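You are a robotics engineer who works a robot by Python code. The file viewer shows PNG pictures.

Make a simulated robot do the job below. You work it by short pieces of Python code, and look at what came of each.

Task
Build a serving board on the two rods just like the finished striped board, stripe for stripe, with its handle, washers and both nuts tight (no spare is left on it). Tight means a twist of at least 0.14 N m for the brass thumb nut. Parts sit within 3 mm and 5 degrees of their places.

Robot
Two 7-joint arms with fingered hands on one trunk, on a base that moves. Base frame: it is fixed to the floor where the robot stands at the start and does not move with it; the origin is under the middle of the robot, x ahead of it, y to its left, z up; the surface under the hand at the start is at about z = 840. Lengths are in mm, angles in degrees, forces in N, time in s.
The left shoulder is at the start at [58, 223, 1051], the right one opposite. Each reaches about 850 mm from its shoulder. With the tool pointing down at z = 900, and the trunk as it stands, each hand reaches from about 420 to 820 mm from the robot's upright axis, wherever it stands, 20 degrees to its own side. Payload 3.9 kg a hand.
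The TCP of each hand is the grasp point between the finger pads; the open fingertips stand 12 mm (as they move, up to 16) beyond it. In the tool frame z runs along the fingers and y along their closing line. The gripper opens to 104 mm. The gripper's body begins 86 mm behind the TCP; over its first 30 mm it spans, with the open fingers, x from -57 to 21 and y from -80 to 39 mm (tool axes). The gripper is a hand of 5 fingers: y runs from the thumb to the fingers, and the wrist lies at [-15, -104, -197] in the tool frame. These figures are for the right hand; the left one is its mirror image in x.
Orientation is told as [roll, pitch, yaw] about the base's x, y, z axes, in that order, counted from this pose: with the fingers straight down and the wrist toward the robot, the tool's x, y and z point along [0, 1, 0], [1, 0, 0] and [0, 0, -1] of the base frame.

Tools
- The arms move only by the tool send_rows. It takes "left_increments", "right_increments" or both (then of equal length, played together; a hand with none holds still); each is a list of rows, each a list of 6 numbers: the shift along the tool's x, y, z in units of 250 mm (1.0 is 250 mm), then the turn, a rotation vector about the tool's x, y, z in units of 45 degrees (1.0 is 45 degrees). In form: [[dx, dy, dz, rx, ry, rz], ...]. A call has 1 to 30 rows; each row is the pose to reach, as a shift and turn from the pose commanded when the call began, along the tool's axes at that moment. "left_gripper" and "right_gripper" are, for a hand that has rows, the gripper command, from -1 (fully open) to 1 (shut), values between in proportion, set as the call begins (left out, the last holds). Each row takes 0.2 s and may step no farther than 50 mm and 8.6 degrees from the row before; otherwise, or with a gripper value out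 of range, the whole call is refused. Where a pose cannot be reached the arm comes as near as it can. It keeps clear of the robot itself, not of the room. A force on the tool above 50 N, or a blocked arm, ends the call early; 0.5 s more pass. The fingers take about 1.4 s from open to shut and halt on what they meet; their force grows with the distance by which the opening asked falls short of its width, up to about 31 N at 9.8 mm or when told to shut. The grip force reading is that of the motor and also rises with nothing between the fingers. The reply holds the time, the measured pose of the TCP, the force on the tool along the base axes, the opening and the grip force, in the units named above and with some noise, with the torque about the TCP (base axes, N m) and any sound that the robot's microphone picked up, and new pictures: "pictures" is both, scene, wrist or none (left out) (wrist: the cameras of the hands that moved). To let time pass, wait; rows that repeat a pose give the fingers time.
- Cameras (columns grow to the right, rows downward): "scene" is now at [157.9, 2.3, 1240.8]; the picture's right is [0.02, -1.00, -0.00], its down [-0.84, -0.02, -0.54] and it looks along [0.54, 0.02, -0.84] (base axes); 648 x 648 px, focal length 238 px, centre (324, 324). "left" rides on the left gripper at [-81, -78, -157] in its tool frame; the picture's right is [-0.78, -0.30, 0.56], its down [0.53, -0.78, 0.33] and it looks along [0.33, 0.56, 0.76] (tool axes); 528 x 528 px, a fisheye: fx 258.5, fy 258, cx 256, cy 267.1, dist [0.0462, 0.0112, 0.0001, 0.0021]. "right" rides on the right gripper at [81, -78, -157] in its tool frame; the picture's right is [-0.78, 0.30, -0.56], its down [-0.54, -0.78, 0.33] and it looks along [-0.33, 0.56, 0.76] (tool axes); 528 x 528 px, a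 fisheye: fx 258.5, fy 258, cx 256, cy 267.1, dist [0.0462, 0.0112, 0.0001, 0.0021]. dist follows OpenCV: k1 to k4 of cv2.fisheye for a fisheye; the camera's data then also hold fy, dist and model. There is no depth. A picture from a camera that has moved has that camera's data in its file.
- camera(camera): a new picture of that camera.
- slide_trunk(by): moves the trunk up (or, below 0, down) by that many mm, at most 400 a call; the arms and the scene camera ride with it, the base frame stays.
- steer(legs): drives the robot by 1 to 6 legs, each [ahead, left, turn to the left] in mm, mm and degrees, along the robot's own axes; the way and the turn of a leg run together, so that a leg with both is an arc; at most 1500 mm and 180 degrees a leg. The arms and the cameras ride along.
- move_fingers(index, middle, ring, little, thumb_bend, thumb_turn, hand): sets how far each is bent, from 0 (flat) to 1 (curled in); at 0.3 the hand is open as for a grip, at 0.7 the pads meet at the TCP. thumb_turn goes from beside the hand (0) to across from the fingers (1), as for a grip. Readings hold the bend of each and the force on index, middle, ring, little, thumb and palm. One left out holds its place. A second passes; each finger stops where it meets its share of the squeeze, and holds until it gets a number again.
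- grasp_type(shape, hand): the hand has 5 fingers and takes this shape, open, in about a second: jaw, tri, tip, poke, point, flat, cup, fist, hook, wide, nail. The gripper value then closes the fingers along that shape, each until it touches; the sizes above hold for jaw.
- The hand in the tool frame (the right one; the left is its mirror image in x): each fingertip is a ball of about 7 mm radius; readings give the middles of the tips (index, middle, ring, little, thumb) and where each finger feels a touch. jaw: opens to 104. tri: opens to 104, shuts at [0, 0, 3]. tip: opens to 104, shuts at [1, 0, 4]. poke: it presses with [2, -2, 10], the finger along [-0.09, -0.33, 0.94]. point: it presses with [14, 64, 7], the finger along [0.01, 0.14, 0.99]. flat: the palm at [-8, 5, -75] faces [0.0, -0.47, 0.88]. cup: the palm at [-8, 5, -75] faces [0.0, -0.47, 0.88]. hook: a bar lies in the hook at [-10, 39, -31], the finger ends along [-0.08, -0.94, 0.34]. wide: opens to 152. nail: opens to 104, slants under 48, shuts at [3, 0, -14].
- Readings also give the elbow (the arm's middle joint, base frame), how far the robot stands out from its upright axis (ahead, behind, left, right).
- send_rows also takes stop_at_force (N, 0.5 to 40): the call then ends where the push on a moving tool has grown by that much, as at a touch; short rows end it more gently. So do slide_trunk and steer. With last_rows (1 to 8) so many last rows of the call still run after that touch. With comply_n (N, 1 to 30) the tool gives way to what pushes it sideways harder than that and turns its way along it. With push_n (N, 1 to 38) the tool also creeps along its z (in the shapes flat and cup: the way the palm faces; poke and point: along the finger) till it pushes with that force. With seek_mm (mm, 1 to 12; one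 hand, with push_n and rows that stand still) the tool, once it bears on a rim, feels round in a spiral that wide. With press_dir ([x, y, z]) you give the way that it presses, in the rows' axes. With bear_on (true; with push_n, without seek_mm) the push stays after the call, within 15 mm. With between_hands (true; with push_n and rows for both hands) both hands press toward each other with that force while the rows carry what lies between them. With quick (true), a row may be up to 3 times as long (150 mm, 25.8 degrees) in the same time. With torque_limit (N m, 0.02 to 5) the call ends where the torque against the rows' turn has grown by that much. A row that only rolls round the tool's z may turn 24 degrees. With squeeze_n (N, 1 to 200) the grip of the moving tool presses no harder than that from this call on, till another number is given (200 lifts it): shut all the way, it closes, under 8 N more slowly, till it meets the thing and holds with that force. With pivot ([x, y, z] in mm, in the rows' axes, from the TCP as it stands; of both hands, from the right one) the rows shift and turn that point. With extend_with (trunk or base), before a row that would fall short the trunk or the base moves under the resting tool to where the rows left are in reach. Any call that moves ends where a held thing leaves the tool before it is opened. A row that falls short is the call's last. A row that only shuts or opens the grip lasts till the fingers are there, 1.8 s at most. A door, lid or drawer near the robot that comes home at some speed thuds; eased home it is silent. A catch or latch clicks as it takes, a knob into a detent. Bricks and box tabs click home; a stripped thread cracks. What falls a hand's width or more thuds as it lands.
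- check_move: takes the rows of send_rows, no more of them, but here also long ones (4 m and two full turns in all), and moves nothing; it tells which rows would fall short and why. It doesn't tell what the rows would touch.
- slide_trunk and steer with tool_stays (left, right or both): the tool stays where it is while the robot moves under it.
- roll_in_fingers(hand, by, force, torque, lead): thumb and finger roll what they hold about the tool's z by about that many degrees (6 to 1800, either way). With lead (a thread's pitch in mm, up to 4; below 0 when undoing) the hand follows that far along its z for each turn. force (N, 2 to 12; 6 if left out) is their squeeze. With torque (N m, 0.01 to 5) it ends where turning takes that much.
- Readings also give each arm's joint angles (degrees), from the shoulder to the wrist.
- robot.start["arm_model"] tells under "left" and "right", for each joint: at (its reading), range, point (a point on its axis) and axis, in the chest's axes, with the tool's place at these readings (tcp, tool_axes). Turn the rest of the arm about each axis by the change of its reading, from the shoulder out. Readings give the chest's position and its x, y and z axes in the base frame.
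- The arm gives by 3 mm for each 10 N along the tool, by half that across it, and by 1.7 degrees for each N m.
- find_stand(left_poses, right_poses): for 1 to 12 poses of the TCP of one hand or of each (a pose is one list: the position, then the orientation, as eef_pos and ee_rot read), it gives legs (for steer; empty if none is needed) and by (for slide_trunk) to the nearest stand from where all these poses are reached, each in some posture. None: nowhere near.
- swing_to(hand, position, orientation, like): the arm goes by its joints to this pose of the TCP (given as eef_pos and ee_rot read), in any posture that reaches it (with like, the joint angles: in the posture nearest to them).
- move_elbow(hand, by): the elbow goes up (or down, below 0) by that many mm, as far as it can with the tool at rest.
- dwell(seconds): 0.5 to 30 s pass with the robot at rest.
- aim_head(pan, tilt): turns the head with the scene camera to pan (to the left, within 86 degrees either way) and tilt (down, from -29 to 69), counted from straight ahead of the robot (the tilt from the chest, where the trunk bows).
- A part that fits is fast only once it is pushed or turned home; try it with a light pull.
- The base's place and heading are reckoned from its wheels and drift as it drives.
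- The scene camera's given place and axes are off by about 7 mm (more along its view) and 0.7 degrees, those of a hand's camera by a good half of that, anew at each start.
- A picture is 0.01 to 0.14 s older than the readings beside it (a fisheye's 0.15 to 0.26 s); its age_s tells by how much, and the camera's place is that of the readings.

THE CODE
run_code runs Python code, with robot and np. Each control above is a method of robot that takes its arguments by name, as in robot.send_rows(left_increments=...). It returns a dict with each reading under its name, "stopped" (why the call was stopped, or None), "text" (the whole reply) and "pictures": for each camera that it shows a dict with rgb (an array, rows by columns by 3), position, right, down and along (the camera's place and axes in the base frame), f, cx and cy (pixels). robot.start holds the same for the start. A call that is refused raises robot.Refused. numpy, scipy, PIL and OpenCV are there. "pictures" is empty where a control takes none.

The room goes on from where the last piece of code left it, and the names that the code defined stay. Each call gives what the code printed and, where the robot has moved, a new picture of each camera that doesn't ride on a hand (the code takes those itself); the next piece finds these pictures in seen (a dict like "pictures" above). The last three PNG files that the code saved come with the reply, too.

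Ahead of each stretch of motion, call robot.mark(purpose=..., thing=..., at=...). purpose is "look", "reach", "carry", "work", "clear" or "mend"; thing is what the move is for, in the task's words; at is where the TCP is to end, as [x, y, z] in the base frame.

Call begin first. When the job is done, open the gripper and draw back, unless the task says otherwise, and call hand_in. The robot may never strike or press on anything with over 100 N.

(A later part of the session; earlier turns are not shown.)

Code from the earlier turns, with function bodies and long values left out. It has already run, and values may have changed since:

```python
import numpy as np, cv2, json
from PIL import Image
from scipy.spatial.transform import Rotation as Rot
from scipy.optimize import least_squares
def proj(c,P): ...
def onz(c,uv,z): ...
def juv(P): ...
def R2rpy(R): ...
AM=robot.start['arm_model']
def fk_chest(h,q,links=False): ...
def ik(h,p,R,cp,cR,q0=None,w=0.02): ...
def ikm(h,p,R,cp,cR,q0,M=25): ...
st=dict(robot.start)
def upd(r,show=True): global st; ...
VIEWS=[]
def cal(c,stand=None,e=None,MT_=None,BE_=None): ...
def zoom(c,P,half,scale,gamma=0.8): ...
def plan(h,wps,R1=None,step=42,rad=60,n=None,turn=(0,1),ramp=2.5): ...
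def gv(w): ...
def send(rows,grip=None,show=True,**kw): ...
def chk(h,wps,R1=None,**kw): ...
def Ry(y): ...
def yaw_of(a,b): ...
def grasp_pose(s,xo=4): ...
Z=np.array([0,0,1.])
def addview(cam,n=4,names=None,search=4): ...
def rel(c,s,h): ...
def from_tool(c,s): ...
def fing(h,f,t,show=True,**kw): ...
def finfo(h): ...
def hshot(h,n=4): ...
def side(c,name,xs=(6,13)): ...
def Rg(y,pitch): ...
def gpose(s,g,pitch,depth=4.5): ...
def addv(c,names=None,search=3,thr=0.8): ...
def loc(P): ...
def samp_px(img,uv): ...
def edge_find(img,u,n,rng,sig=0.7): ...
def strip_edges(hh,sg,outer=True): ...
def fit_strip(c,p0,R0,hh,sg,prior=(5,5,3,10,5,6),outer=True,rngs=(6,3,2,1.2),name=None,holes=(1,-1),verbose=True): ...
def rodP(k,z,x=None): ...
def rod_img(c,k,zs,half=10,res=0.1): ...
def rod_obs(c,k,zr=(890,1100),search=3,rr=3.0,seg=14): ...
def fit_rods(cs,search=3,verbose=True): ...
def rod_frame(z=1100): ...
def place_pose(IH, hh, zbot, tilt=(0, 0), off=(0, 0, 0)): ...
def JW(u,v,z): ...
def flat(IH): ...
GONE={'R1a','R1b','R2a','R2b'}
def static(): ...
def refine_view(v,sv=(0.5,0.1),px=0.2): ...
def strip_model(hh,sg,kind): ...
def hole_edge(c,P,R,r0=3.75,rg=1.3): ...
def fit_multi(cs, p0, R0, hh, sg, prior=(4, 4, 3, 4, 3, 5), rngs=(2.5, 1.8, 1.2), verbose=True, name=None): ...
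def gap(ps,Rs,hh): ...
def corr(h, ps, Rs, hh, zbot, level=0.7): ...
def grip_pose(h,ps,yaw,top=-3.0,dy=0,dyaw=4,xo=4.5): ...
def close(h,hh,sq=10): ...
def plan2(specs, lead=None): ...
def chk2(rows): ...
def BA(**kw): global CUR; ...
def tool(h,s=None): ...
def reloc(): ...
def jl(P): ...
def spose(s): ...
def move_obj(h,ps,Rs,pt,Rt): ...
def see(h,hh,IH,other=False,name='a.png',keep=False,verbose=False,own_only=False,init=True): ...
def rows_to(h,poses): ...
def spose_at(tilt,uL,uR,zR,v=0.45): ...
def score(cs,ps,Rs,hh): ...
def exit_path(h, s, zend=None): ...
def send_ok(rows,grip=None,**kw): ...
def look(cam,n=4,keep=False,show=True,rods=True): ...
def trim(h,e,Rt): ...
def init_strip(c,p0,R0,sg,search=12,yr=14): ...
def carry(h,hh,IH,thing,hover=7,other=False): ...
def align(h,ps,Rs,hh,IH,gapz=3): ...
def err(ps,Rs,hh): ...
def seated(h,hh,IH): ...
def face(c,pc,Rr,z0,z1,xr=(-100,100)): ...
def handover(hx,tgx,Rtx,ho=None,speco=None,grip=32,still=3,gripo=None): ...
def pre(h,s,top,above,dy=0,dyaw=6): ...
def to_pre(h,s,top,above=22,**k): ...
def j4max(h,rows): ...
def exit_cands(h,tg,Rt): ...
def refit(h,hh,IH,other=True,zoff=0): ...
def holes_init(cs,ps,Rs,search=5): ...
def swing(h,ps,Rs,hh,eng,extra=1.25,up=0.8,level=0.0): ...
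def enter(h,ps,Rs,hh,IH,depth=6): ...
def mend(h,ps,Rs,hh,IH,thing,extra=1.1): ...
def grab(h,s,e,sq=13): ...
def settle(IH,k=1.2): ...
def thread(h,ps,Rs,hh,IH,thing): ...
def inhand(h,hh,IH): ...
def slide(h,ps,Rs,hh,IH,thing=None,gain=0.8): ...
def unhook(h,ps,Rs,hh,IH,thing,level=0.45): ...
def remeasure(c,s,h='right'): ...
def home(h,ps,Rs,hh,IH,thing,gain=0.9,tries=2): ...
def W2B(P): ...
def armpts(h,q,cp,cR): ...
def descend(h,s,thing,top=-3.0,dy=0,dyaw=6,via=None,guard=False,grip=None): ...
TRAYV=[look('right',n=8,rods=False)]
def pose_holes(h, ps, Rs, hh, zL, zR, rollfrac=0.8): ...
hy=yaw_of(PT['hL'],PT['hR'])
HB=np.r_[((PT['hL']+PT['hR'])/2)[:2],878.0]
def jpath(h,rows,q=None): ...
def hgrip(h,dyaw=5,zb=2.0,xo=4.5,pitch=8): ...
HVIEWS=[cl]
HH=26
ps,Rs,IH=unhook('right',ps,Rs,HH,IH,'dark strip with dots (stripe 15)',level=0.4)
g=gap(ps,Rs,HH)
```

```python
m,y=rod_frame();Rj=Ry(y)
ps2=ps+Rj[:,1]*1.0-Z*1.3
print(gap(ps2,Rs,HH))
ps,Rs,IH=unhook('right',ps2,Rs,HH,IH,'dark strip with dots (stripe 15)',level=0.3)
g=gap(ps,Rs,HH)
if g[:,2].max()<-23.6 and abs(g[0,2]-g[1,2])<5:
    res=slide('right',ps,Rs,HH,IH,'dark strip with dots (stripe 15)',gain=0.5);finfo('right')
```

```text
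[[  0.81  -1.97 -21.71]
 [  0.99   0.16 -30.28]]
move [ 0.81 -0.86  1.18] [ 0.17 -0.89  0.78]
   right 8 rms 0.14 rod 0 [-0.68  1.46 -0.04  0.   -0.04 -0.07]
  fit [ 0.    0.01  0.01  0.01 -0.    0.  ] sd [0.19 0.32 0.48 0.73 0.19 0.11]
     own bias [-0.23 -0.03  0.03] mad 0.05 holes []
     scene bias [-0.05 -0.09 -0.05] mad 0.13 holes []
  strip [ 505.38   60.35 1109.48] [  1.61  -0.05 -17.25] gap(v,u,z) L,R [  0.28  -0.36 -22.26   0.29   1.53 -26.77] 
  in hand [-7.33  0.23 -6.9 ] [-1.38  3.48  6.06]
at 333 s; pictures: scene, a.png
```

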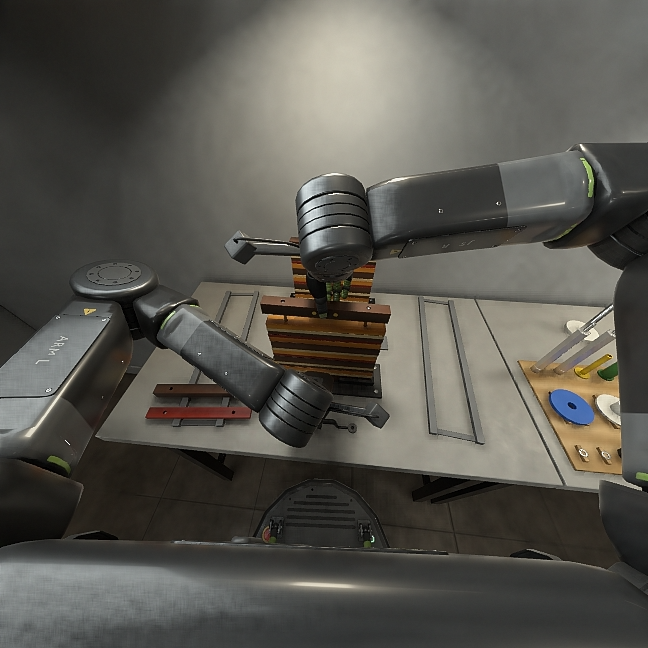

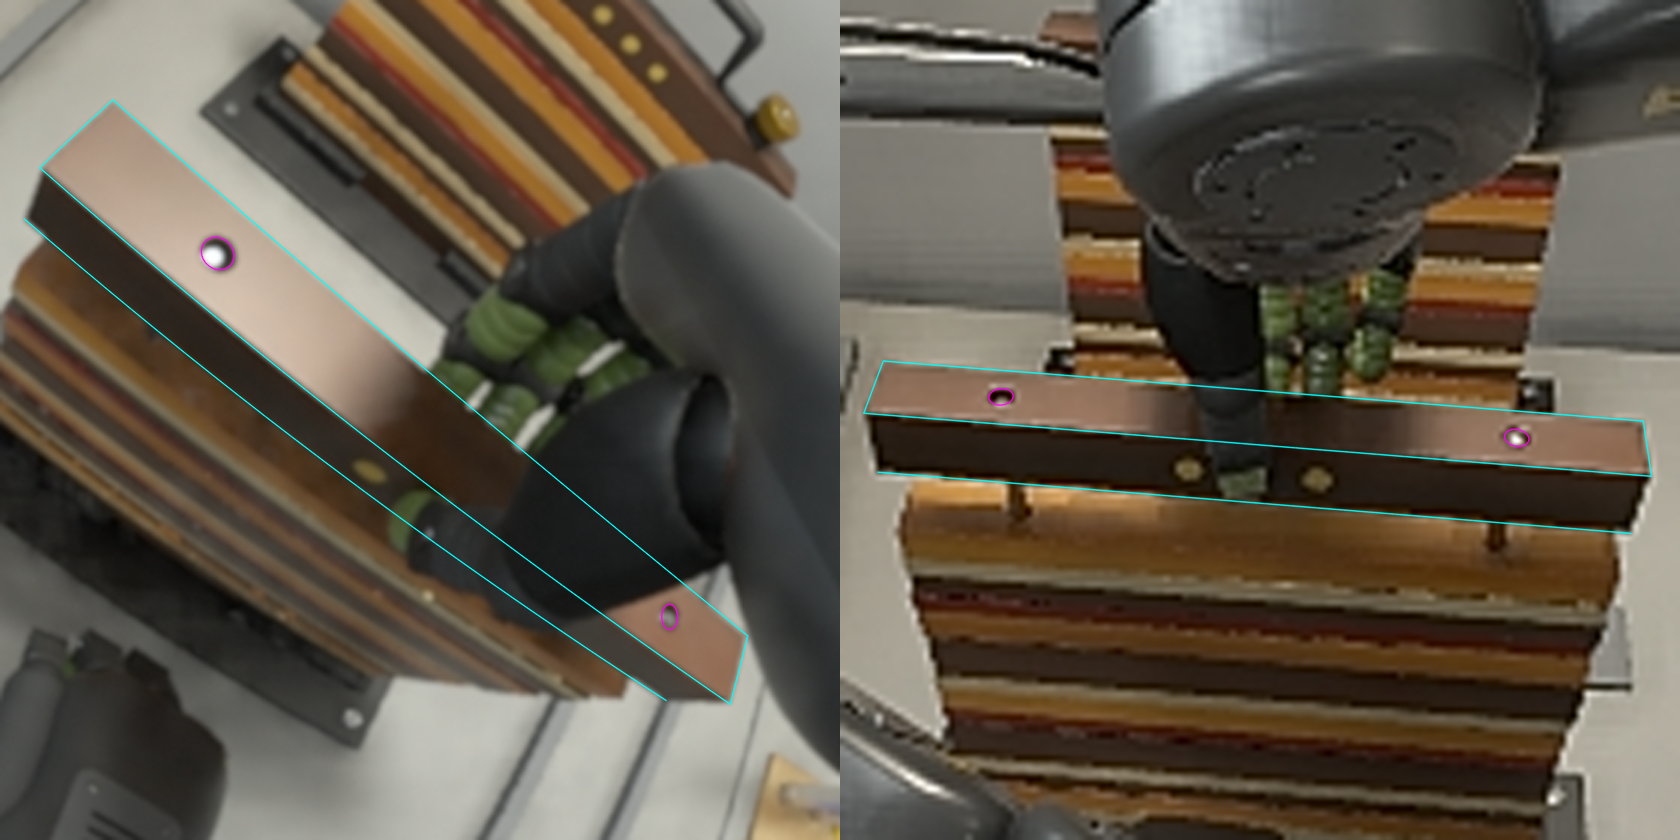

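```python
p,R=tool('right');piv=ps+Rs@[-80,0,HH]
dR=Rot.from_rotvec(np.radians(-1.2)*Z).as_matrix()
p1=piv+dR@(p-piv)-Rj[:,0]*0.6-Rj[:,1]*0.5-1.0*Z;R1_=dR@R
rows=plan('right',[p1],R1_,n=2,ramp=1);r=send({'right':rows+[rows[-1]]*3},show=False)
ps,Rs,IH,cs=refit('right',HH,IH,other=False)
g=gap(ps,Rs,HH)
if g[:,2].max()<-23.6 and abs(g[0,2]-g[1,2])<5:
    res=slide('right',ps,Rs,HH,IH,'dark strip with dots (stripe 15)',gain=0.5);finfo('right')
```

```text
right 8 rms 0.12 rod 0 [ 0.58  0.49  1.12  0.06  0.02 -0.16]
  fit [ 0.  0.  0.  0. -0.  0.] sd [0.2  0.3  0.45 0.73 0.19 0.11]
     own bias [-0.18 -0.06  0.  ] mad 0.04 holes []
     scene bias [-0.03 -0.05  0.  ] mad 0.14 holes []
  strip [ 506.5    59.16 1108.29] [  0.39   0.12 -17.89] gap(v,u,z) L,R [ -1.03   1.9  -25.17  -1.09   2.   -26.26] 
  in hand [-7.19  0.3  -6.83] [-1.21  2.24  5.49]
t 336.3 stopped: stopped in row 5 (right hand): the force on the tool changed by as much as was asked; the commanded pose now lies on the row's line, as far along as the tool got chest [93.4, 170.4, 1205.3]
  right [509.9, 67.4, 1078.6] [-1.7, 1.4, -12.4] F [-0.8, 0.1, 0.4] T [0.02, -0.04, -0.01] w 17.3 g 15.1 q [113.2, 18.7, -97.4, 116.4, -106.9, 85.6, -83.6]
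  >> ["right joints allow a turn about the tool's z of: [300.0, -60.0]", "stopped in row 5 (right hand): the force on the tool changed by as much as was asked; the commanded pose now lies on the row's line, as far along as the tool got"]
   right 7 rms 0.19 rod 0 [-0.17  1.57  0.53  0.11  0.01 -0.13]
  seated top 1085.9 expected 1085.6 [  0.97   2.58 -17.26] TCP z 1077.8 in hand [-8.   -0.41 -7.94]
  bend [0.63, 0.64, 0.65, 0.67, 0.63, 1.0] ff [8.4, 4.1, 1.1, 0.0, 14.2, 0.1] 
  tips [[5.6, 16.7, 3.8], [-11.4, 15.0, 2.8], [-26.6, 15.5, -0.9], [-42.3, 12.9, -12.0], [-0.8, -16.2, 3.2]] 
  touch [[6.3, 12.4, 3.5], [-10.8, 11.1, 3.1], [-26.9, 9.2, -1.2], None, [-1.0, -12.4, 2.6]] jaw
at 336 s; pictures: scene, a.png
```

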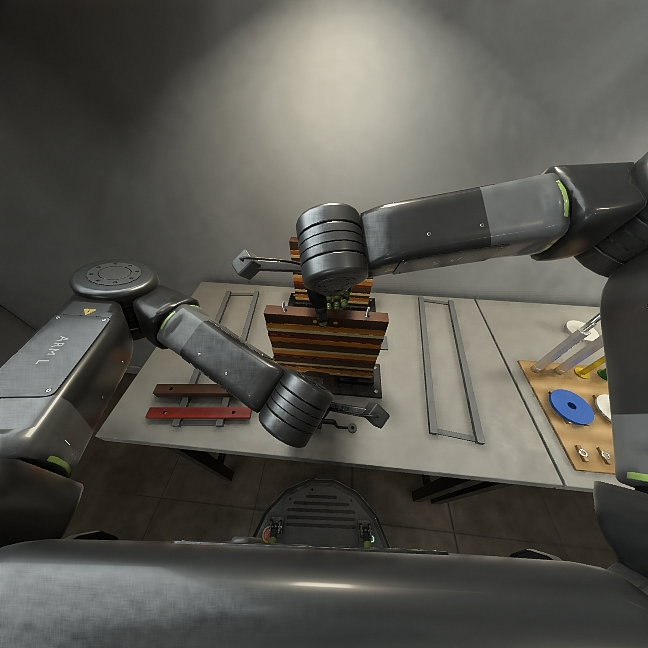

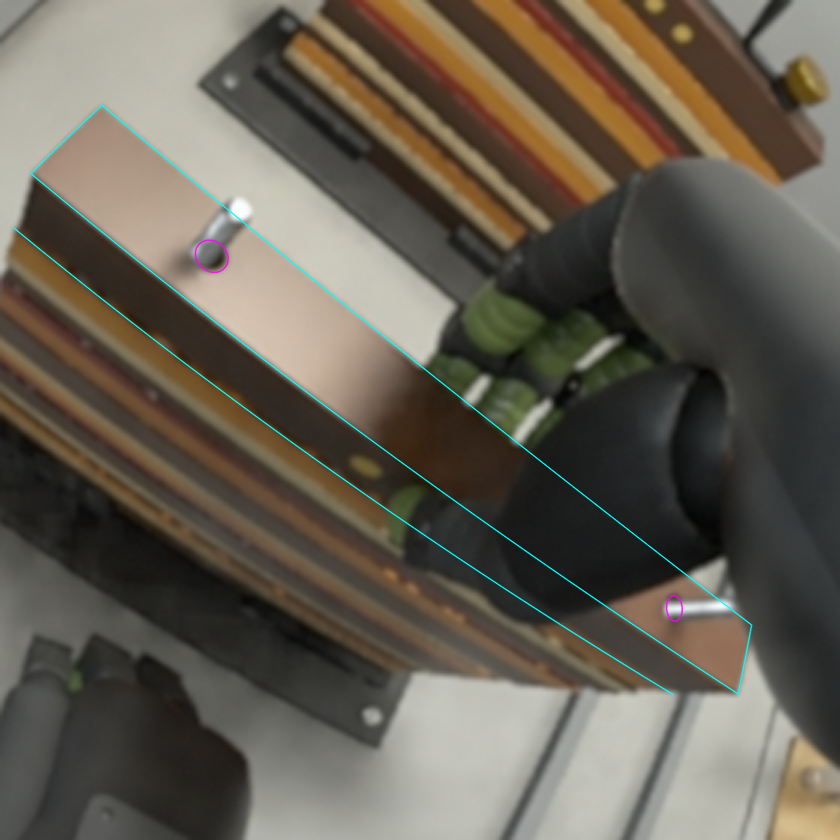

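```python
STACK=1085.7
cs_=look('scene',n=4,rods=False)
for uv,z in (((517,360),845),((533,369),850),((565,335),950),((582,330),845),((640,285),1100),((600,320),1000),((480,300),841)):
    print(uv,z,jl(onz(cs_,np.array(uv,float),z)).round(0))
print(AM['right']['at'],AM['left']['at'])
Image.fromarray(cv2.resize(np.clip(cs_['rgb'][250:480,430:648],0,255).astype(np.uint8),None,fx=4,fy=4,interpolation=cv2.INTER_CUBIC)).save('a.png')
```

```text
scene 4 rms 0.23 rod 0 [ 0.03 -0.03  0.08  0.02 -0.02 -0.05]
(517, 360) 845 [ 103. -540.  845.]
(533, 369) 850 [  73. -566.  850.]
(565, 335) 950 [ 115. -600.  950.]
(582, 330) 845 [ 240. -796.  845.]
(640, 285) 1100 [ 133. -651. 1100.]
(600, 320) 1000 [ 125. -649. 1000.]
(480, 300) 841 [ 357. -524.  841.]
[105.66, 41.54, -47.55, 101.01, -110.05, 113.25, -133.3] [118.79, 54.98, -52.0, 115.23, 90.37, -115.22, 56.97]
at 336 s; pictures: a.png
```

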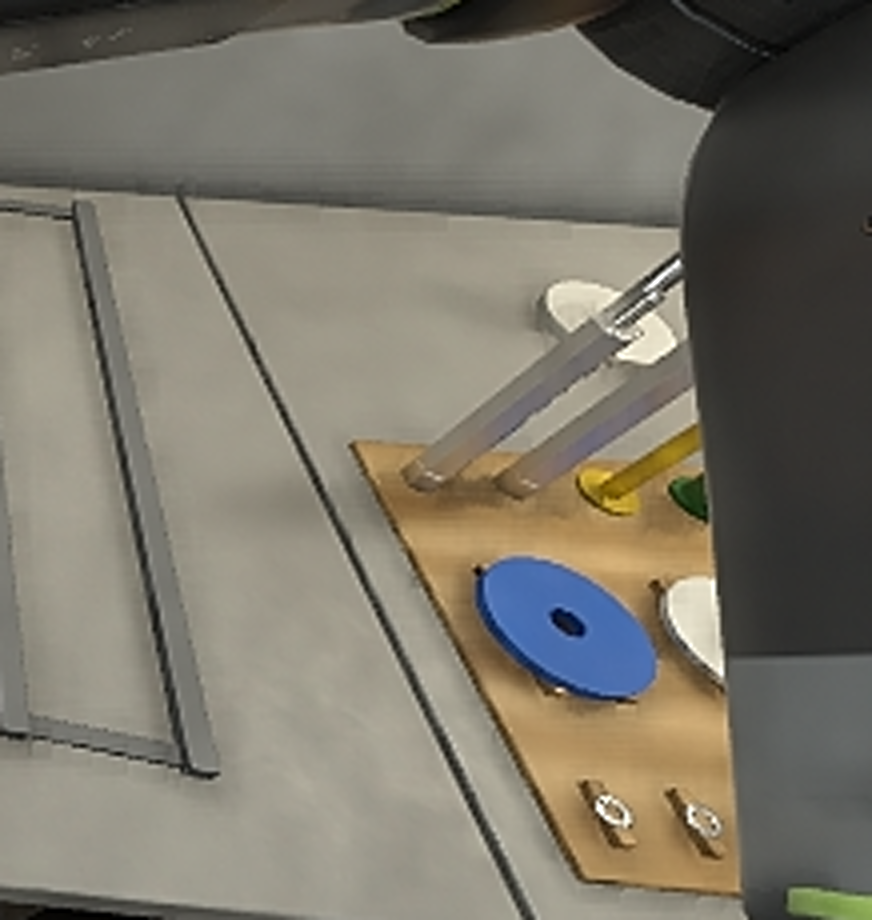

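```python
cp=np.array(st['chest position']);cR=np.array(st['chest axes']).T
def fkw(h,q):
    t,Rt,pts,axs=fk_chest(h,q);return cp+cR@t,cR@Rt,np.array([cp+cR@x for x in pts])
q0=np.array(st['right_joint angles'])
def simswing(S,E,dyE,like):
    qs,e1=ik('right',S,Ry(-17.93+6),cp,cR,q0)
    qe,e2,mm,j=ikm('right',E,Ry(-17.93+dyE),cp,cR,like)
    print('qs',qs.round(0),round(e1,1),'qe',qe.round(0),round(e2,1),round(mm),j)
    dev=0;P=[]
    for f in np.linspace(0,1,11):
        p,R,pts=fkw('right',qs+(qe-qs)*f);d=(E-S)/np.linalg.norm(E-S);t=np.clip((p-S)@d,0,np.linalg.norm(E-S));dev=max(dev,np.linalg.norm(p-S-d*t))
        P.append(np.r_[jl(p),jl(p+R@[81,-78,-157]),jl(pts[5]),jl(pts[3])])
    print(np.round(P).astype(int)[1:-1:1],'dev',round(dev));return qs,qe
like=np.array([85,15,-79,70,104,-75,-50])
qs,qe=simswing(JW(0,-200,1170),JW(120,-200,1170),90,like)
qs,qe=simswing(JW(0,-250,1150),JW(120,-250,1100),60,like)
```

```text
qs [ 122.   59.  -90.  127.  -95.   87. -114.] 0.0 qe [101.  43. -76.  71. 121. -90. -52.] 0.0 25 6
[[ -34 -107 1193  -71 -122 1382  -76 -229 1376 -189 -499 1296]
 [ -50  -38 1273  -31 -141 1435  -51 -233 1383 -180 -493 1294]
 [ -22  -15 1381   27 -183 1464  -26 -239 1389 -171 -486 1291]
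 [  53  -43 1471   87 -232 1453   -1 -245 1392 -162 -480 1288]
 [ 154 -107 1503  128 -273 1408   24 -253 1394 -153 -473 1284]
 [ 244 -178 1462  140 -294 1348   48 -261 1393 -144 -466 1279]
 [ 289 -228 1368  121 -292 1298   71 -271 1390 -136 -459 1274]
 [ 275 -240 1261   87 -279 1278   93 -281 1385 -128 -452 1268]
 [ 210 -222 1187   54 -270 1292  115 -292 1378 -120 -444 1261]] dev 347
qs [ 120.   70.  -91.  129.  -97.   84. -122.] 0.0 qe [ 86.  57. -66.  90. 102. -76. -24.] 0.0 39 6
[[ -26 -159 1170  -71 -173 1358  -83 -280 1350 -229 -532 1266]
 [ -40  -92 1239  -36 -195 1403  -64 -285 1351 -220 -528 1261]
 [ -21  -68 1332   15 -235 1422  -44 -290 1351 -212 -524 1256]
 [  37  -91 1412   66 -281 1404  -25 -296 1349 -203 -520 1250]
 [ 119 -147 1446  100 -316 1355   -6 -303 1345 -195 -516 1243]
 [ 199 -214 1418  107 -330 1293   12 -310 1340 -188 -512 1235]
 [ 248 -266 1336   89 -321 1242   30 -318 1332 -181 -508 1226]
 [ 249 -287 1233   56 -301 1219   48 -327 1323 -174 -504 1216]
 [ 200 -276 1144   26 -282 1228   65 -337 1311 -169 -500 1206]] dev 335
at 336 s; pictures: none, as the robot has not moved
```

```python
def simswing(S,dyS,E,dyE,like,show=True):
    qs=q0.copy();p0,R0=tool('right',st)
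    for f in np.linspace(0,1,8)[1:]:
        qs,e1=ik('right',p0+(S-p0)*f,Ry(-17.93+6+(dyS-6)*f),cp,cR,qs)
    qe,e2=ik('right',E,Ry(-17.93+dyE),cp,cR,like)
    dev=0;P=[]
    for f in np.linspace(0,1,11):
        p,R,pts=fkw('right',qs+(qe-qs)*f);d=(E-S)/np.linalg.norm(E-S);t=np.clip((p-S)@d,0,np.linalg.norm(E-S));dev=max(dev,np.linalg.norm(p-S-d*t))
        P.append(np.r_[jl(p),jl(p+R@[81,-78,-157]),jl(pts[5]),jl(pts[3])])
    print('qs',qs.round(0),round(e1,1),'qe',qe.round(0),round(e2,1),'dev',round(dev))
    if show: print(np.round(P).astype(int))
    return qs,qe
like=np.array([75,35,-90,70,95,-45,-55])
for S,dS,E,dE in ((JW(110,-300,960),25,JW(120,-270,950),80),(JW(130,-290,930),30,JW(120,-260,930),90),(JW(150,-280,950),20,JW(120,-260,950),90)):
    qs,qe=simswing(S,dS,E,dE,like)
```

```text
qs [ 101.   68. -112.  105. -103.   42. -158.] 0.0 qe [ 79.  56. -82.  79. 116. -66. -61.] 0.0 dev 269
[[ 110 -300  960    5 -260 1117   22 -358 1157 -218 -532 1222]
 [ 116 -227  998   37 -252 1173   33 -358 1159 -211 -528 1219]
 [ 144 -185 1062   79 -277 1219   44 -359 1160 -205 -524 1215]
 [ 190 -186 1126  120 -327 1238   54 -360 1161 -198 -521 1210]
 [ 242 -225 1165  149 -384 1223   64 -361 1161 -192 -517 1205]
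 [ 284 -286 1164  156 -430 1179   74 -363 1160 -186 -513 1200]
 [ 303 -344 1123  141 -448 1124   84 -365 1159 -181 -509 1194]
 [ 291 -376 1056  109 -436 1077   93 -367 1158 -176 -504 1188]
 [ 250 -370  988   72 -401 1057  101 -369 1155 -171 -500 1181]
 [ 188 -329  947   42 -361 1069  109 -372 1152 -167 -496 1174]
 [ 120 -270  950   27 -333 1107  117 -375 1147 -163 -492 1166]]
qs [  97.   64. -112.   99.  -98.   37. -167.] 0.0 qe [ 77.  52. -81.  74. 117. -71. -72.] 0.0 dev 266
[[ 130 -290  930   22 -259 1087   47 -355 1127 -194 -517 1215]
 [ 145 -221  973   58 -248 1143   58 -355 1130 -187 -513 1210]
 [ 180 -186 1036  101 -271 1191   68 -354 1132 -182 -509 1206]
 [ 229 -193 1096  141 -320 1213   78 -354 1134 -176 -505 1201]
 [ 278 -237 1129  168 -378 1202   87 -354 1135 -171 -501 1195]
 [ 313 -298 1123  173 -425 1162   97 -355 1135 -166 -497 1189]
 [ 322 -353 1079  156 -447 1110  105 -356 1135 -161 -492 1183]
 [ 300 -379 1014  123 -437 1064  113 -357 1135 -157 -488 1176]
 [ 252 -367  952   86 -405 1043  121 -359 1133 -153 -483 1169]
 [ 187 -321  919   55 -366 1052  128 -361 1131 -149 -479 1162]
 [ 120 -260  930   39 -338 1087  135 -364 1127 -146 -474 1154]]
qs [  99.   60. -111.   98. -107.   42. -149.] 0.0 qe [ 79.  52. -81.  75. 118. -73. -71.] 0.0 dev 265
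[[ 150 -280  950   49 -231 1107   57 -330 1147 -178 -506 1223]
 [ 154 -204  987   78 -225 1163   67 -331 1150 -173 -503 1218]
 [ 180 -162 1052  115 -252 1210   76 -333 1151 -169 -500 1213]
 [ 225 -164 1119  152 -304 1231   85 -335 1153 -166 -497 1208]
 [ 276 -208 1159  176 -363 1217   93 -337 1154 -162 -494 1202]
 [ 315 -275 1157  179 -411 1176  101 -340 1155 -159 -491 1196]
 [ 328 -337 1113  161 -432 1123  109 -344 1155 -156 -488 1190]
 [ 309 -370 1043  127 -424 1079  116 -348 1154 -153 -485 1183]
 [ 260 -362  976   89 -394 1059  123 -353 1153 -150 -482 1176]
 [ 192 -319  939   57 -360 1071  129 -358 1150 -148 -479 1170]
 [ 120 -260  950   39 -338 1107  135 -364 1147 -146 -476 1162]]
at 336 s; pictures: none, as the robot has not moved
```

```python
for S,dS,E,dE in ((JW(110,-330,950),25,JW(120,-320,945),45),(JW(110,-330,950),25,JW(120,-310,945),60)):
    qs,qe=simswing(S,dS,E,dE,like,False)
    l2=qs.copy();l2[4]+=180;l2[5]*=-1;l2[6]+=180
    qs,qe=simswing(S,dS,E,dE,l2,True)
```

```text
qs [ 101.   71. -112.  103.  -99.   40. -165.] 0.0 qe [ 81.  68. -87.  93.  99. -48. -22.] 0.0 dev 235
qs [ 101.   71. -112.  103.  -99.   40. -165.] 0.0 qe [  94.   68. -104.   93.  105.  -43.  -24.] 0.0 dev 222
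[[ 110 -330  950    5 -290 1107   22 -388 1147 -231 -539 1218]
 [ 110 -264  982   36 -283 1159   25 -389 1147 -229 -538 1217]
 [ 128 -225 1034   76 -310 1200   29 -391 1147 -227 -537 1216]
 [ 163 -220 1089  112 -360 1211   33 -393 1146 -225 -536 1215]
 [ 204 -247 1125  132 -415 1189   36 -394 1146 -223 -535 1214]
 [ 239 -295 1131  130 -454 1141   40 -396 1145 -222 -534 1212]
 [ 257 -345 1105  106 -464 1088   43 -398 1145 -220 -533 1211]
 [ 251 -379 1056   69 -442 1048   47 -399 1144 -218 -532 1210]
 [ 222 -387 1001   33 -399 1038   50 -401 1144 -216 -531 1209]
 [ 175 -365  959   10 -352 1059   53 -403 1143 -214 -530 1207]
 [ 120 -320  945    8 -318 1102   57 -404 1142 -212 -529 1206]]
qs [ 101.   71. -112.  103.  -99.   40. -165.] 0.0 qe [ 79.  64. -85.  86. 110. -55. -43.] 0.0 dev 248
qs [ 101.   71. -112.  103.  -99.   40. -165.] 0.0 qe [ 88.  64. -97.  86. 115. -51. -45.] 0.0 dev 237
[[ 110 -330  950    5 -290 1107   22 -388 1147 -231 -539 1218]
 [ 115 -263  985   37 -283 1161   28 -390 1147 -228 -537 1216]
 [ 139 -225 1041   78 -310 1203   35 -392 1147 -224 -535 1214]
 [ 179 -225 1098  115 -362 1218   41 -393 1147 -220 -533 1212]
 [ 223 -259 1134  138 -419 1199   47 -395 1147 -217 -531 1210]
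 [ 260 -312 1136  138 -462 1154   53 -397 1147 -213 -529 1208]
 [ 276 -366 1104  117 -476 1099   59 -399 1146 -209 -527 1206]
 [ 266 -398 1048   82 -458 1056   64 -401 1146 -206 -525 1203]
 [ 230 -398  989   46 -418 1041   70 -403 1145 -203 -523 1200]
 [ 178 -365  949   19 -372 1059   75 -406 1144 -199 -521 1197]
 [ 120 -310  945   11 -337 1102   81 -408 1142 -196 -519 1194]]
at 336 s; pictures: none, as the robot has not moved
```

```python
t,Rt,pts,axs=fk_chest('right',q0);print('j7 axis in tool',Rt.T@axs[6],'pt',Rt.T@(pts[6]-t),'r7',np.linalg.norm(np.cross(t-pts[6],axs[6])))
l3=np.array([75,35,-90,70,-75,55,120])
for S,dS,E,dE in ((JW(110,-330,960),0,JW(120,-310,950),90),(JW(60,-300,1050),6,JW(120,-300,950),90),(JW(15,-260,1140),6,JW(120,-280,960),90)):
    qs,qe=simswing(S,dS,E,dE,l3,True)
```

```text
j7 axis in tool [-0.   0.6  0.8] pt [ -14.92  -71.32 -153.38] r7 38.381795853449646
qs [ 103.   69. -113.  110. -121.   53. -123.] 0.0 qe [ 80.  55. -82.  70. -60.  77. 102.] 0.0 dev 63
[[ 110 -330  960   32 -249 1117    6 -345 1157 -222 -534 1225]
 [ 121 -321  961   84 -264 1142   22 -350 1160 -214 -530 1222]
 [ 136 -315  965  129 -299 1157   38 -355 1162 -207 -525 1218]
 [ 152 -315  968  159 -347 1158   53 -361 1163 -199 -521 1213]
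 [ 166 -320  969  169 -396 1147   67 -367 1164 -192 -517 1208]
 [ 175 -329  966  159 -437 1126   81 -374 1164 -186 -512 1203]
 [ 176 -337  960  133 -460 1103   94 -381 1163 -179 -508 1197]
 [ 169 -341  952   98 -463 1085  106 -388 1161 -173 -503 1190]
 [ 155 -338  946   66 -447 1078  116 -396 1158 -168 -498 1183]
 [ 137 -327  944   44 -419 1086  126 -405 1154 -163 -493 1175]
 [ 120 -310  950   39 -388 1107  135 -414 1147 -158 -488 1167]]
qs [ 112.   74. -105.  121. -110.   66. -130.] 0.0 qe [ 80.  55. -82.  71. -60.  76. 104.] 0.0 dev 65
[[  60 -300 1050  -26 -228 1207  -42 -326 1247 -251 -546 1238]
 [  73 -288 1046   31 -239 1228  -20 -332 1245 -239 -541 1236]
 [  92 -281 1044   85 -272 1237    2 -339 1241 -228 -536 1233]
 [ 113 -279 1042  126 -318 1231   23 -346 1235 -217 -531 1229]
 [ 134 -285 1036  147 -368 1210   43 -353 1228 -207 -525 1223]
 [ 150 -295 1025  146 -412 1178   62 -361 1220 -197 -519 1216]
 [ 158 -306 1010  127 -440 1145   79 -369 1209 -187 -513 1208]
 [ 157 -315  991   96 -448 1116   96 -377 1197 -178 -507 1199]
 [ 148 -317  973   64 -436 1100  111 -386 1182 -170 -500 1189]
 [ 135 -312  958   42 -410 1097  124 -395 1166 -163 -493 1178]
 [ 120 -300  950   39 -378 1107  135 -404 1147 -156 -486 1167]]
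qs [ 121.   70.  -95.  127.  -99.   81. -125.] 0.0 qe [ 81.  54. -82.  73. -61.  75. 107.] 0.0 dev 77
[[  15 -260 1140  -71 -188 1297  -87 -286 1337 -241 -537 1267]
 [  32 -244 1134   -9 -198 1317  -59 -292 1333 -230 -533 1263]
 [  54 -233 1129   50 -229 1322  -31 -300 1325 -219 -528 1258]
 [  80 -230 1122   98 -275 1309   -3 -308 1314 -208 -523 1251]
 [ 106 -235 1110  127 -325 1279   23 -317 1300 -197 -517 1243]
 [ 128 -245 1091  134 -371 1238   47 -327 1283 -188 -512 1234]
 [ 142 -259 1067  120 -402 1195   70 -337 1264 -178 -506 1223]
 [ 147 -273 1038   92 -415 1157   90 -348 1241 -170 -501 1211]
 [ 143 -282 1009   63 -408 1131  108 -360 1216 -163 -495 1199]
 [ 132 -284  982   42 -386 1119  123 -372 1188 -157 -489 1185]
 [ 120 -280  960   39 -358 1117  135 -384 1157 -152 -482 1170]]
at 336 s; pictures: none, as the robot has not moved
```

```python
import io,contextlib
def sim2(S,dyS,E,dyE):
    qs=q0.copy();p0,R0=tool('right',st)
    for f in np.linspace(0,1,5)[1:]:
        qs,e1=ik('right',p0+(S-p0)*f,Ry(-17.93+6+(dyS-6)*f),cp,cR,qs)
    l2=qs.copy();l2[4]+=180;l2[5]*=-1;l2[6]+=180
    qe,e2=ik('right',E,Ry(-17.93+dyE),cp,cR,l2)
    dev=0;zmin=1e9
    for f in np.linspace(0,1,15):
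        p,R,pts=fkw('right',qs+(qe-qs)*f);d=(E-S)/np.linalg.norm(E-S);t=np.clip((p-S)@d,0,np.linalg.norm(E-S));dev=max(dev,np.linalg.norm(p-S-d*t));zmin=min(zmin,p[2])
    return dev,zmin,e1+e2,qs,qe
rng=np.random.default_rng(0);out=[]
for i in range(150):
    a=rng.uniform([60,-370,905,5,90,-350,915,25],[170,-280,1020,35,170,-260,1020,70])
    d,zm,e,qs,qe=sim2(JW(*a[:3]),a[3],JW(*a[4:7]),a[7])
    if e<1 and qs[6]>-165: out.append((d,zm,a,qs,qe))
out.sort(key=lambda x:x[0])
for o in out[:8]: print(round(o[0]),round(o[1]),o[2].round(0),o[3].round(0),o[4].round(0))
```

```text
171 905 [ 115. -294.  905.   25.  151. -321. 1005.   25.] [  98.   65. -117.  102. -109.   34. -153.] [ 106.   65. -110.   95.   90.  -46.   10.]
173 945 [  73. -296.  945.   26.  169. -287. 1010.   26.] [ 102.   73. -115.  113. -109.   41. -153.] [ 104.   59. -108.   92.   89.  -47.   13.]
176 936 [  69. -311.  936.   26.  166. -339. 1006.   28.] [ 101.   75. -115.  113. -108.   40. -157.] [ 103.   64. -106.   88.   96.  -47.   -1.]
179 921 [  93. -318.  921.    5.  125. -281.  979.   40.] [ 100.   69. -117.  112. -127.   47. -122.] [  97.   65. -103.   98.   94.  -45.   -4.]
182 915 [  64. -353.  915.   15.  145. -297.  985.   45.] [ 101.   79. -118.  112. -117.   39. -144.] [  95.   63. -100.   89.  105.  -48.  -21.]
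182 921 [ 125. -307.  921.   14.  147. -269.  951.   36.] [  99.   65. -116.  103. -116.   40. -138.] [  97.   60. -108.   94.   90.  -40.    2.]
182 936 [  74. -315.  936.   17.  104. -281. 1005.   31.] [ 102.   74. -116.  114. -118.   43. -140.] [ 106.   68. -109.  107.   86.  -47.   14.]
188 937 [  92. -299.  937.    7.  145. -278.  982.   41.] [ 101.   68. -116.  113. -125.   49. -123.] [  95.   62. -100.   93.   96.  -47.   -8.]
at 336 s; pictures: none, as the robot has not moved
```

```python
HD=dict(rb=6.0,He=31.5,te=5.0,Ro=10.5,Ri=3.7,rl=2.6,a=80.)
def hpts(c,p,R,D,parts):
    # returns local points, tangents, outward dirs, tags
    cam=R.T@(c['position']-p);X=[];T=[];O=[];G=[]
    def cyl(xs,z,r,tag):
        for x in xs:
            P=np.array([x,0,z]);d=cam-P;n=np.array([0,d[2],-d[1]]);n/=np.linalg.norm(n)
            for s in (1,-1): X.append(P+s*r*n);T.append([1,0,0]);O.append(s*n);G.append(tag)
    for part in parts:
        s=1 if part[-1]=='L' else -1
        if part[0]=='b': cyl(s*np.arange(parts[part][0],parts[part][1]+.1,2.5),0,D['rb'],0)
        if part[0]=='l': cyl(s*np.arange(54,66.1,2.5),D['He']+D['te']/2,D['rl'],1)
        if part[0]=='e':
            C=np.array([s*D['a'],0,D['He']]);d=cam-C
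            for a in np.arange(0,360,12):
                n=np.array([np.cos(np.radians(a)),np.sin(np.radians(a)),0]);t=np.array([-n[1],n[0],0])
                if -s*n[0]<0.9:
                    near=n@d>0
                    X.append(C+D['Ro']*n+[0,0,D['te']*near]);T.append(t);O.append(n);G.append(2)
                if parts[part] and a%24==0: X.append(C+D['Ri']*n);T.append(t);O.append(-n);G.append(3)
    return np.array(X),np.array(T,float),np.array(O),np.array(G)
def hfit(cs,p0,R0,prior=(4,4,4,6,4,5),free=(),rngs=(3,2,1.4,1.1),name='a.png',verbose=True):
    D0=dict(HD);nf=len(free);x=np.zeros(6+nf+len(cs))
    def un(x):
        D=dict(D0)
        for i,k in enumerate(free): D[k]+=x[6+i]
        return p0+R0@x[:3],R0@Rot.from_rotvec(np.radians(x[3:6])).as_matrix(),D
    for it,rg in enumerate(rngs):
        p,R,D=un(x);Ob=[];pf,Rf=p,R
        for c,parts in cs:
            X,T,O,G=hpts(c,p,R,D,parts);u=proj(c,p+X@R.T);d=proj(c,p+(X+.5*T)@R.T)-u;d/=np.linalg.norm(d,axis=1)[:,None];n=np.c_[-d[:,1],d[:,0]]
            n*=np.sign(((proj(c,p+(X+.5*O)@R.T)-u)*n).sum(1))[:,None]
            t,g=edge_find(c['rgb'].astype(np.float32),u,n,rg if c['cam']!='scene' else min(rg,1.4));Hn=c['rgb'].shape[0]
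            Ob.append((u+t[:,None]*n,n,np.clip(g/8,0,1)*((u>5)&(u<Hn-5)).all(1)*np.where(G==3,0.5,1)))
        def f(x,parts_=False):
            p,R,D=un(x);r=[]
            for i,((c,parts),(tu,n,w)) in enumerate(zip(cs,Ob)):
                X=hpts(c,pf,Rf,D,parts)[0]
                r.append((((proj(c,p+X@R.T)-tu)*n).sum(1)+x[6+nf+i])*w/0.4)
            if parts_: return r
            return np.concatenate(r+[x[:6]/np.array(prior),x[6:6+nf]/2,x[6+nf:]/0.25])
        s=least_squares(f,x,loss='cauchy',f_scale=2 if it==0 else 1.2);x=s.x
    p,R,D=un(x);sd=np.sqrt(np.diag(np.linalg.inv(s.jac.T@s.jac)))
    if verbose: print('  hfit',x[:6],'sd',sd[:6],{k:round(D[k],2) for k in free},'bias',x[6+nf:],'mad',[round(float(np.median(abs(r))*.4),2) for r in f(x,True)])
    ims=[]
    for (c,parts),(tu,n,w) in zip(cs,Ob):
        half,sc=(60,7) if c['cam']=='scene' else (120,3.5);im,o=zoom(c,p+R[:,2]*18+R[:,0]*{'left':-20,'right':20,'scene':0}[c['cam']],half,sc)
        X=hpts(c,p,R,D,parts)[0]
        for q in (proj(c,p+X@R.T)-o)*sc-.5: cv2.circle(im,tuple(np.round(q*16).astype(int)),18,(255,0,255),-1,cv2.LINE_AA,4)
        ims.append(im)
    if name: Image.fromarray(np.hstack(ims[:2])).save(name)
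    return p,R,D
ALL=dict(bL=(0,28),bR=(2,28),lL=1,lR=1,eL=1,eR=1)
cl=HVIEWS[0]
cs0=[v for v in VIEWS if v['c']['cam']=='scene' and v['stand']==2][-1];cs0=cal(cs0['c'],2,cs0['e'])
ct=TRAYV[0]
cs=[(cl,dict(bR=(0,28),lR=1,eR=1)),(cs0,ALL)]+[(c,ALL) for c in TRAYV[:3] if c['position'][2]>1150]
print([c['cam'] for c,_ in cs])
ph,Rhh,D=hfit(cs,HB,Ry(hy),prior=(3,3,3,0.5,0.2,2),free=('rb','He','te','Ro','Ri','rl','a'))
print(ph,jl(ph),R2rpy(Rhh),ph[2]-D['He']-D['te'])
```

```text
['left', 'scene', 'right', 'left']
  hfit [ 0.35  0.16 -0.4   0.06 -0.05  0.05] sd [0.12 0.04 0.18 0.1  0.12 0.04] {'rb': np.float64(5.59), 'He': np.float64(30.5), 'te': np.float64(5.86), 'Ro': np.float64(10.46), 'Ri': np.float64(3.54), 'rl': np.float64(3.02), 'a': np.float64(79.84)} bias [-0.04 -0.01 -0.14 -0.01] mad [0.15, 0.12, 0.09, 0.09]
[381.52 104.55 878.4 ] [-130.89    3.48  878.4 ] [ -0.05   0.06 -16.2 ] 842.0387875007477
at 336 s; pictures: a.png
```

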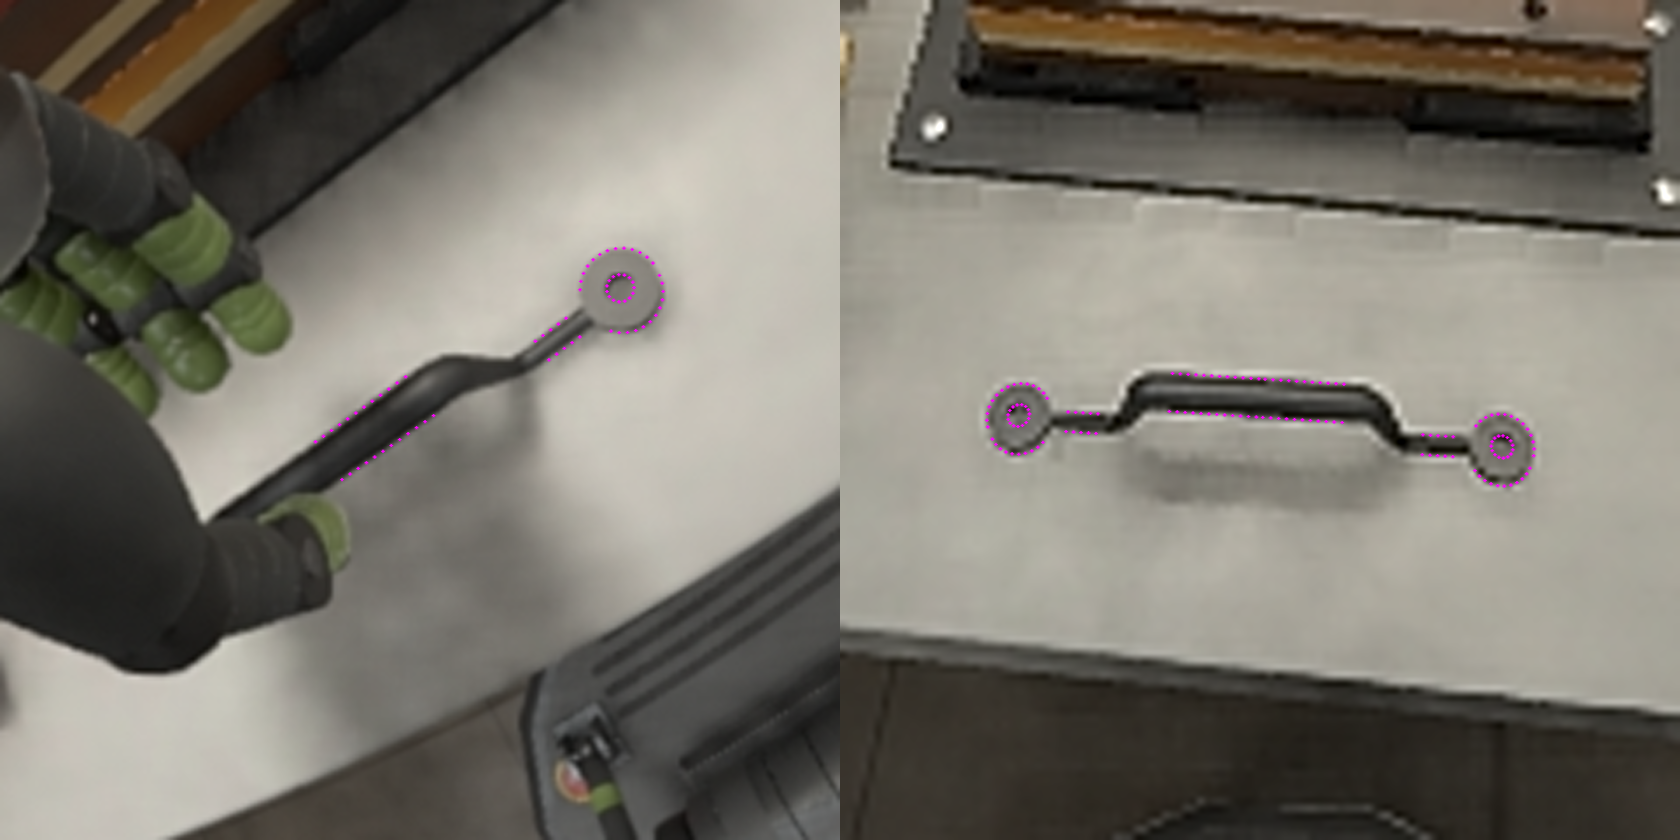

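```python
HD.update(rb=5.55,He=30.5,te=5.9,Ro=10.5,Ri=3.5,rl=3.0,a=80.);HB=ph.copy();hy=R2rpy(Rhh)[2]
look('left',show=False)
tgh,Rh=hgrip('left',dyaw=6,zb=2.3,xo=5.5)
S=JW(80,-310,935);p,R=tool('right')
specs={'right':dict(wps=[np.r_[p[:2],1142],JW(15,-200,1138),S+50*Z,S],R1=Ry(-17.93+20),rad=[22,90,45],turn=(.3,.95),step=42),
       'left':dict(wps=[tgh+20*Z,tgh],R1=Rh,rad=12,turn=(0,.7))}
rows=plan2(specs,lead={'right':1});rows={h:r+[r[-1]]*2 for h,r in rows.items()}
print(jpath('right',rows['right'])[-1].round(0))
robot.mark(purpose='reach',thing='handle',at=tgh.round(1).tolist())
r=send_ok(rows,{'right':gv(32),'left':gv(24)});finfo('left')
cl=look('left');p,R=tool('left');print(Rh.T@(p-tgh))
ph,Rhh,D=hfit([(cl,dict(bR=(16,28),lR=1,eR=1))],HB,Ry(hy),prior=(1,1,1,0.5,0.2,1));print(R.T@(ph-p))
```

```text
[  94.   73. -107.  112. -114.   43. -147.    0.]
t 340.5 stopped: None chest [92.5, 167.5, 1203.3]
  right [487.5, -255.4, 933.9] [0.0, -0.3, 2.1] F [-0.3, 0.1, 0.6] T [0.0, 0.0, 0.0] w 31.2 g 0.0 q [92.4, 73.4, -104.9, 112.9, -115.6, 44.3, -146.0]
  left [380.9, 99.2, 882.3] [0.0, 7.7, -22.1] F [-0.9, -0.2, -1.0] T [0.02, -0.03, -0.03] w 23.6 g 0.1 q [82.1, 16.1, -108.7, 133.2, 41.8, -92.6, 114.1]
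  >> ["left joints allow a turn about the tool's z of: [80.0, -60.0]", "right joints allow a turn about the tool's z of: [330.0, -10.0]"]
  bend [0.61, 0.61, 0.6, 0.61, 0.6, 1.0] ff [0.1, 0.1, 0.1, 0.0, 0.0, 0.0] 
  tips [[-5.9, 19.5, 4.4], [11.2, 18.7, 4.0], [27.5, 20.2, 0.3], [42.2, 21.7, -11.7], [0.4, -19.9, 3.7]] 
  touch None jaw
   left 2 rms 0.00 rod 0 [0. 0. 0. 0. 0. 0.]
[-0.43 -0.02 -1.63]
  hfit [ 0.78  0.22 -0.83 -0.42 -0.02  0.31] sd [0.17 0.5  1.3  0.51 0.2  0.31] {} bias [-0.08] mad [0.09]
[6.73 0.02 3.1 ]
at 341 s; pictures: scene, a.png
```

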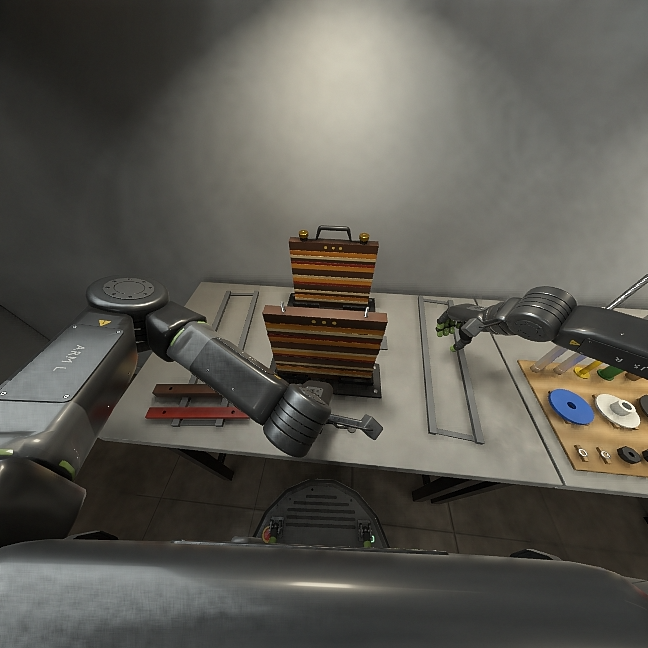

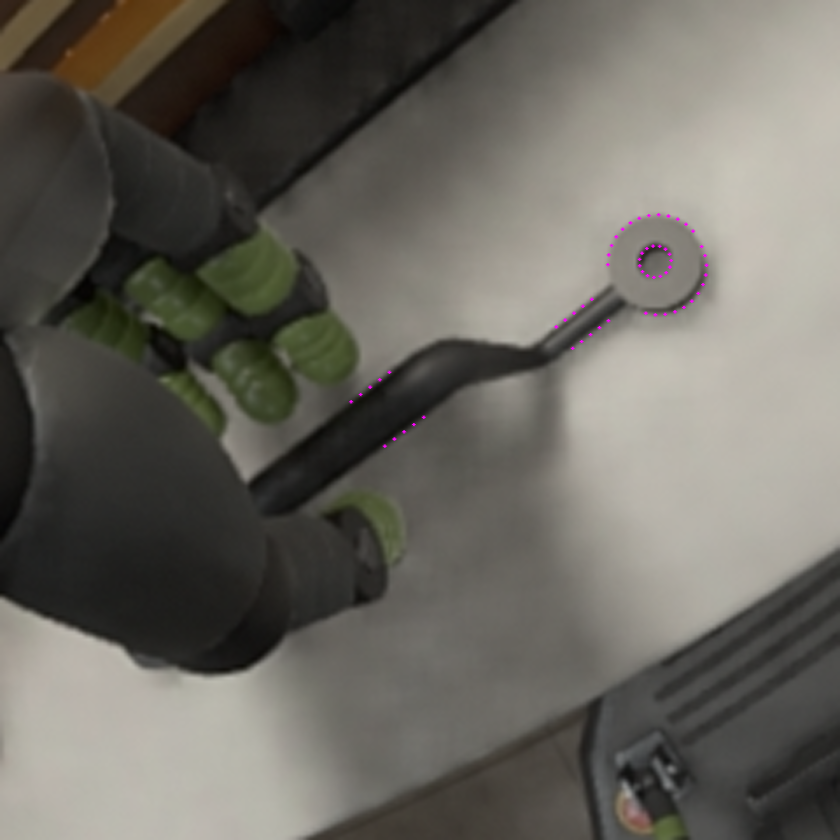

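```python
GONE.update({'hL','hR'})
r=send({'left':[[0,0,1.1/250,0,0,0]]*7},{'left':1},squeeze_n=13);finfo('left')
cl=look('left');p,R=tool('left')
HP=dict(bR=(17,28),lR=1,eR=1)
ph,Rhh,D=hfit([(cl,HP)],ph,Rhh,prior=(2,3,1.5,8,2,5),rngs=(6,4,2,1.4,1.1));IH=(R.T@(ph-p),R.T@Rhh);print(IH[0],np.degrees(Rot.from_matrix(IH[1]).as_rotvec()),R2rpy(Rhh))
```

```text
t 342.1 stopped: None chest [92.4, 167.5, 1203.3]
  left [380.4, 99.8, 879.1] [-0.1, 7.6, -22.1] F [0.8, 0.1, 0.0] T [-0.02, 0.0, 0.02] w 4.5 g 13.2 q [81.9, 16.1, -108.9, 133.1, 41.5, -92.5, 114.2]
  >> ["left joints allow a turn about the tool's z of: [80.0, -60.0]"]
  bend [0.67, 0.69, 0.71, 0.71, 0.67, 1.0] ff [8.2, 2.2, 1.6, 0.0, 11.9, 0.0] 
  tips [[-6.1, 9.9, 5.5], [10.8, 7.9, 5.0], [26.3, 3.8, 1.8], [42.3, 5.2, -11.8], [-0.6, -12.0, 3.6]] 
  touch [[-6.5, 6.0, 4.9], [10.2, 3.1, 5.1], [26.2, -0.2, 3.1], None, [-0.1, -7.4, 4.2]] jaw
   left 1 rms 0.00 rod 0 [0. 0. 0. 0. 0. 0.]
  hfit [ 0.19 -2.55 -0.18 -0.61 -0.16 -2.91] sd [0.67 0.52 1.33 0.58 1.04 0.49] {} bias [-0.16] mad [0.1]
[ 6.3  -2.28  0.  ] [-8.64 -0.61 -8.63] [ -0.21  -1.03 -13.6 ]
at 342 s; pictures: scene, a.png
```

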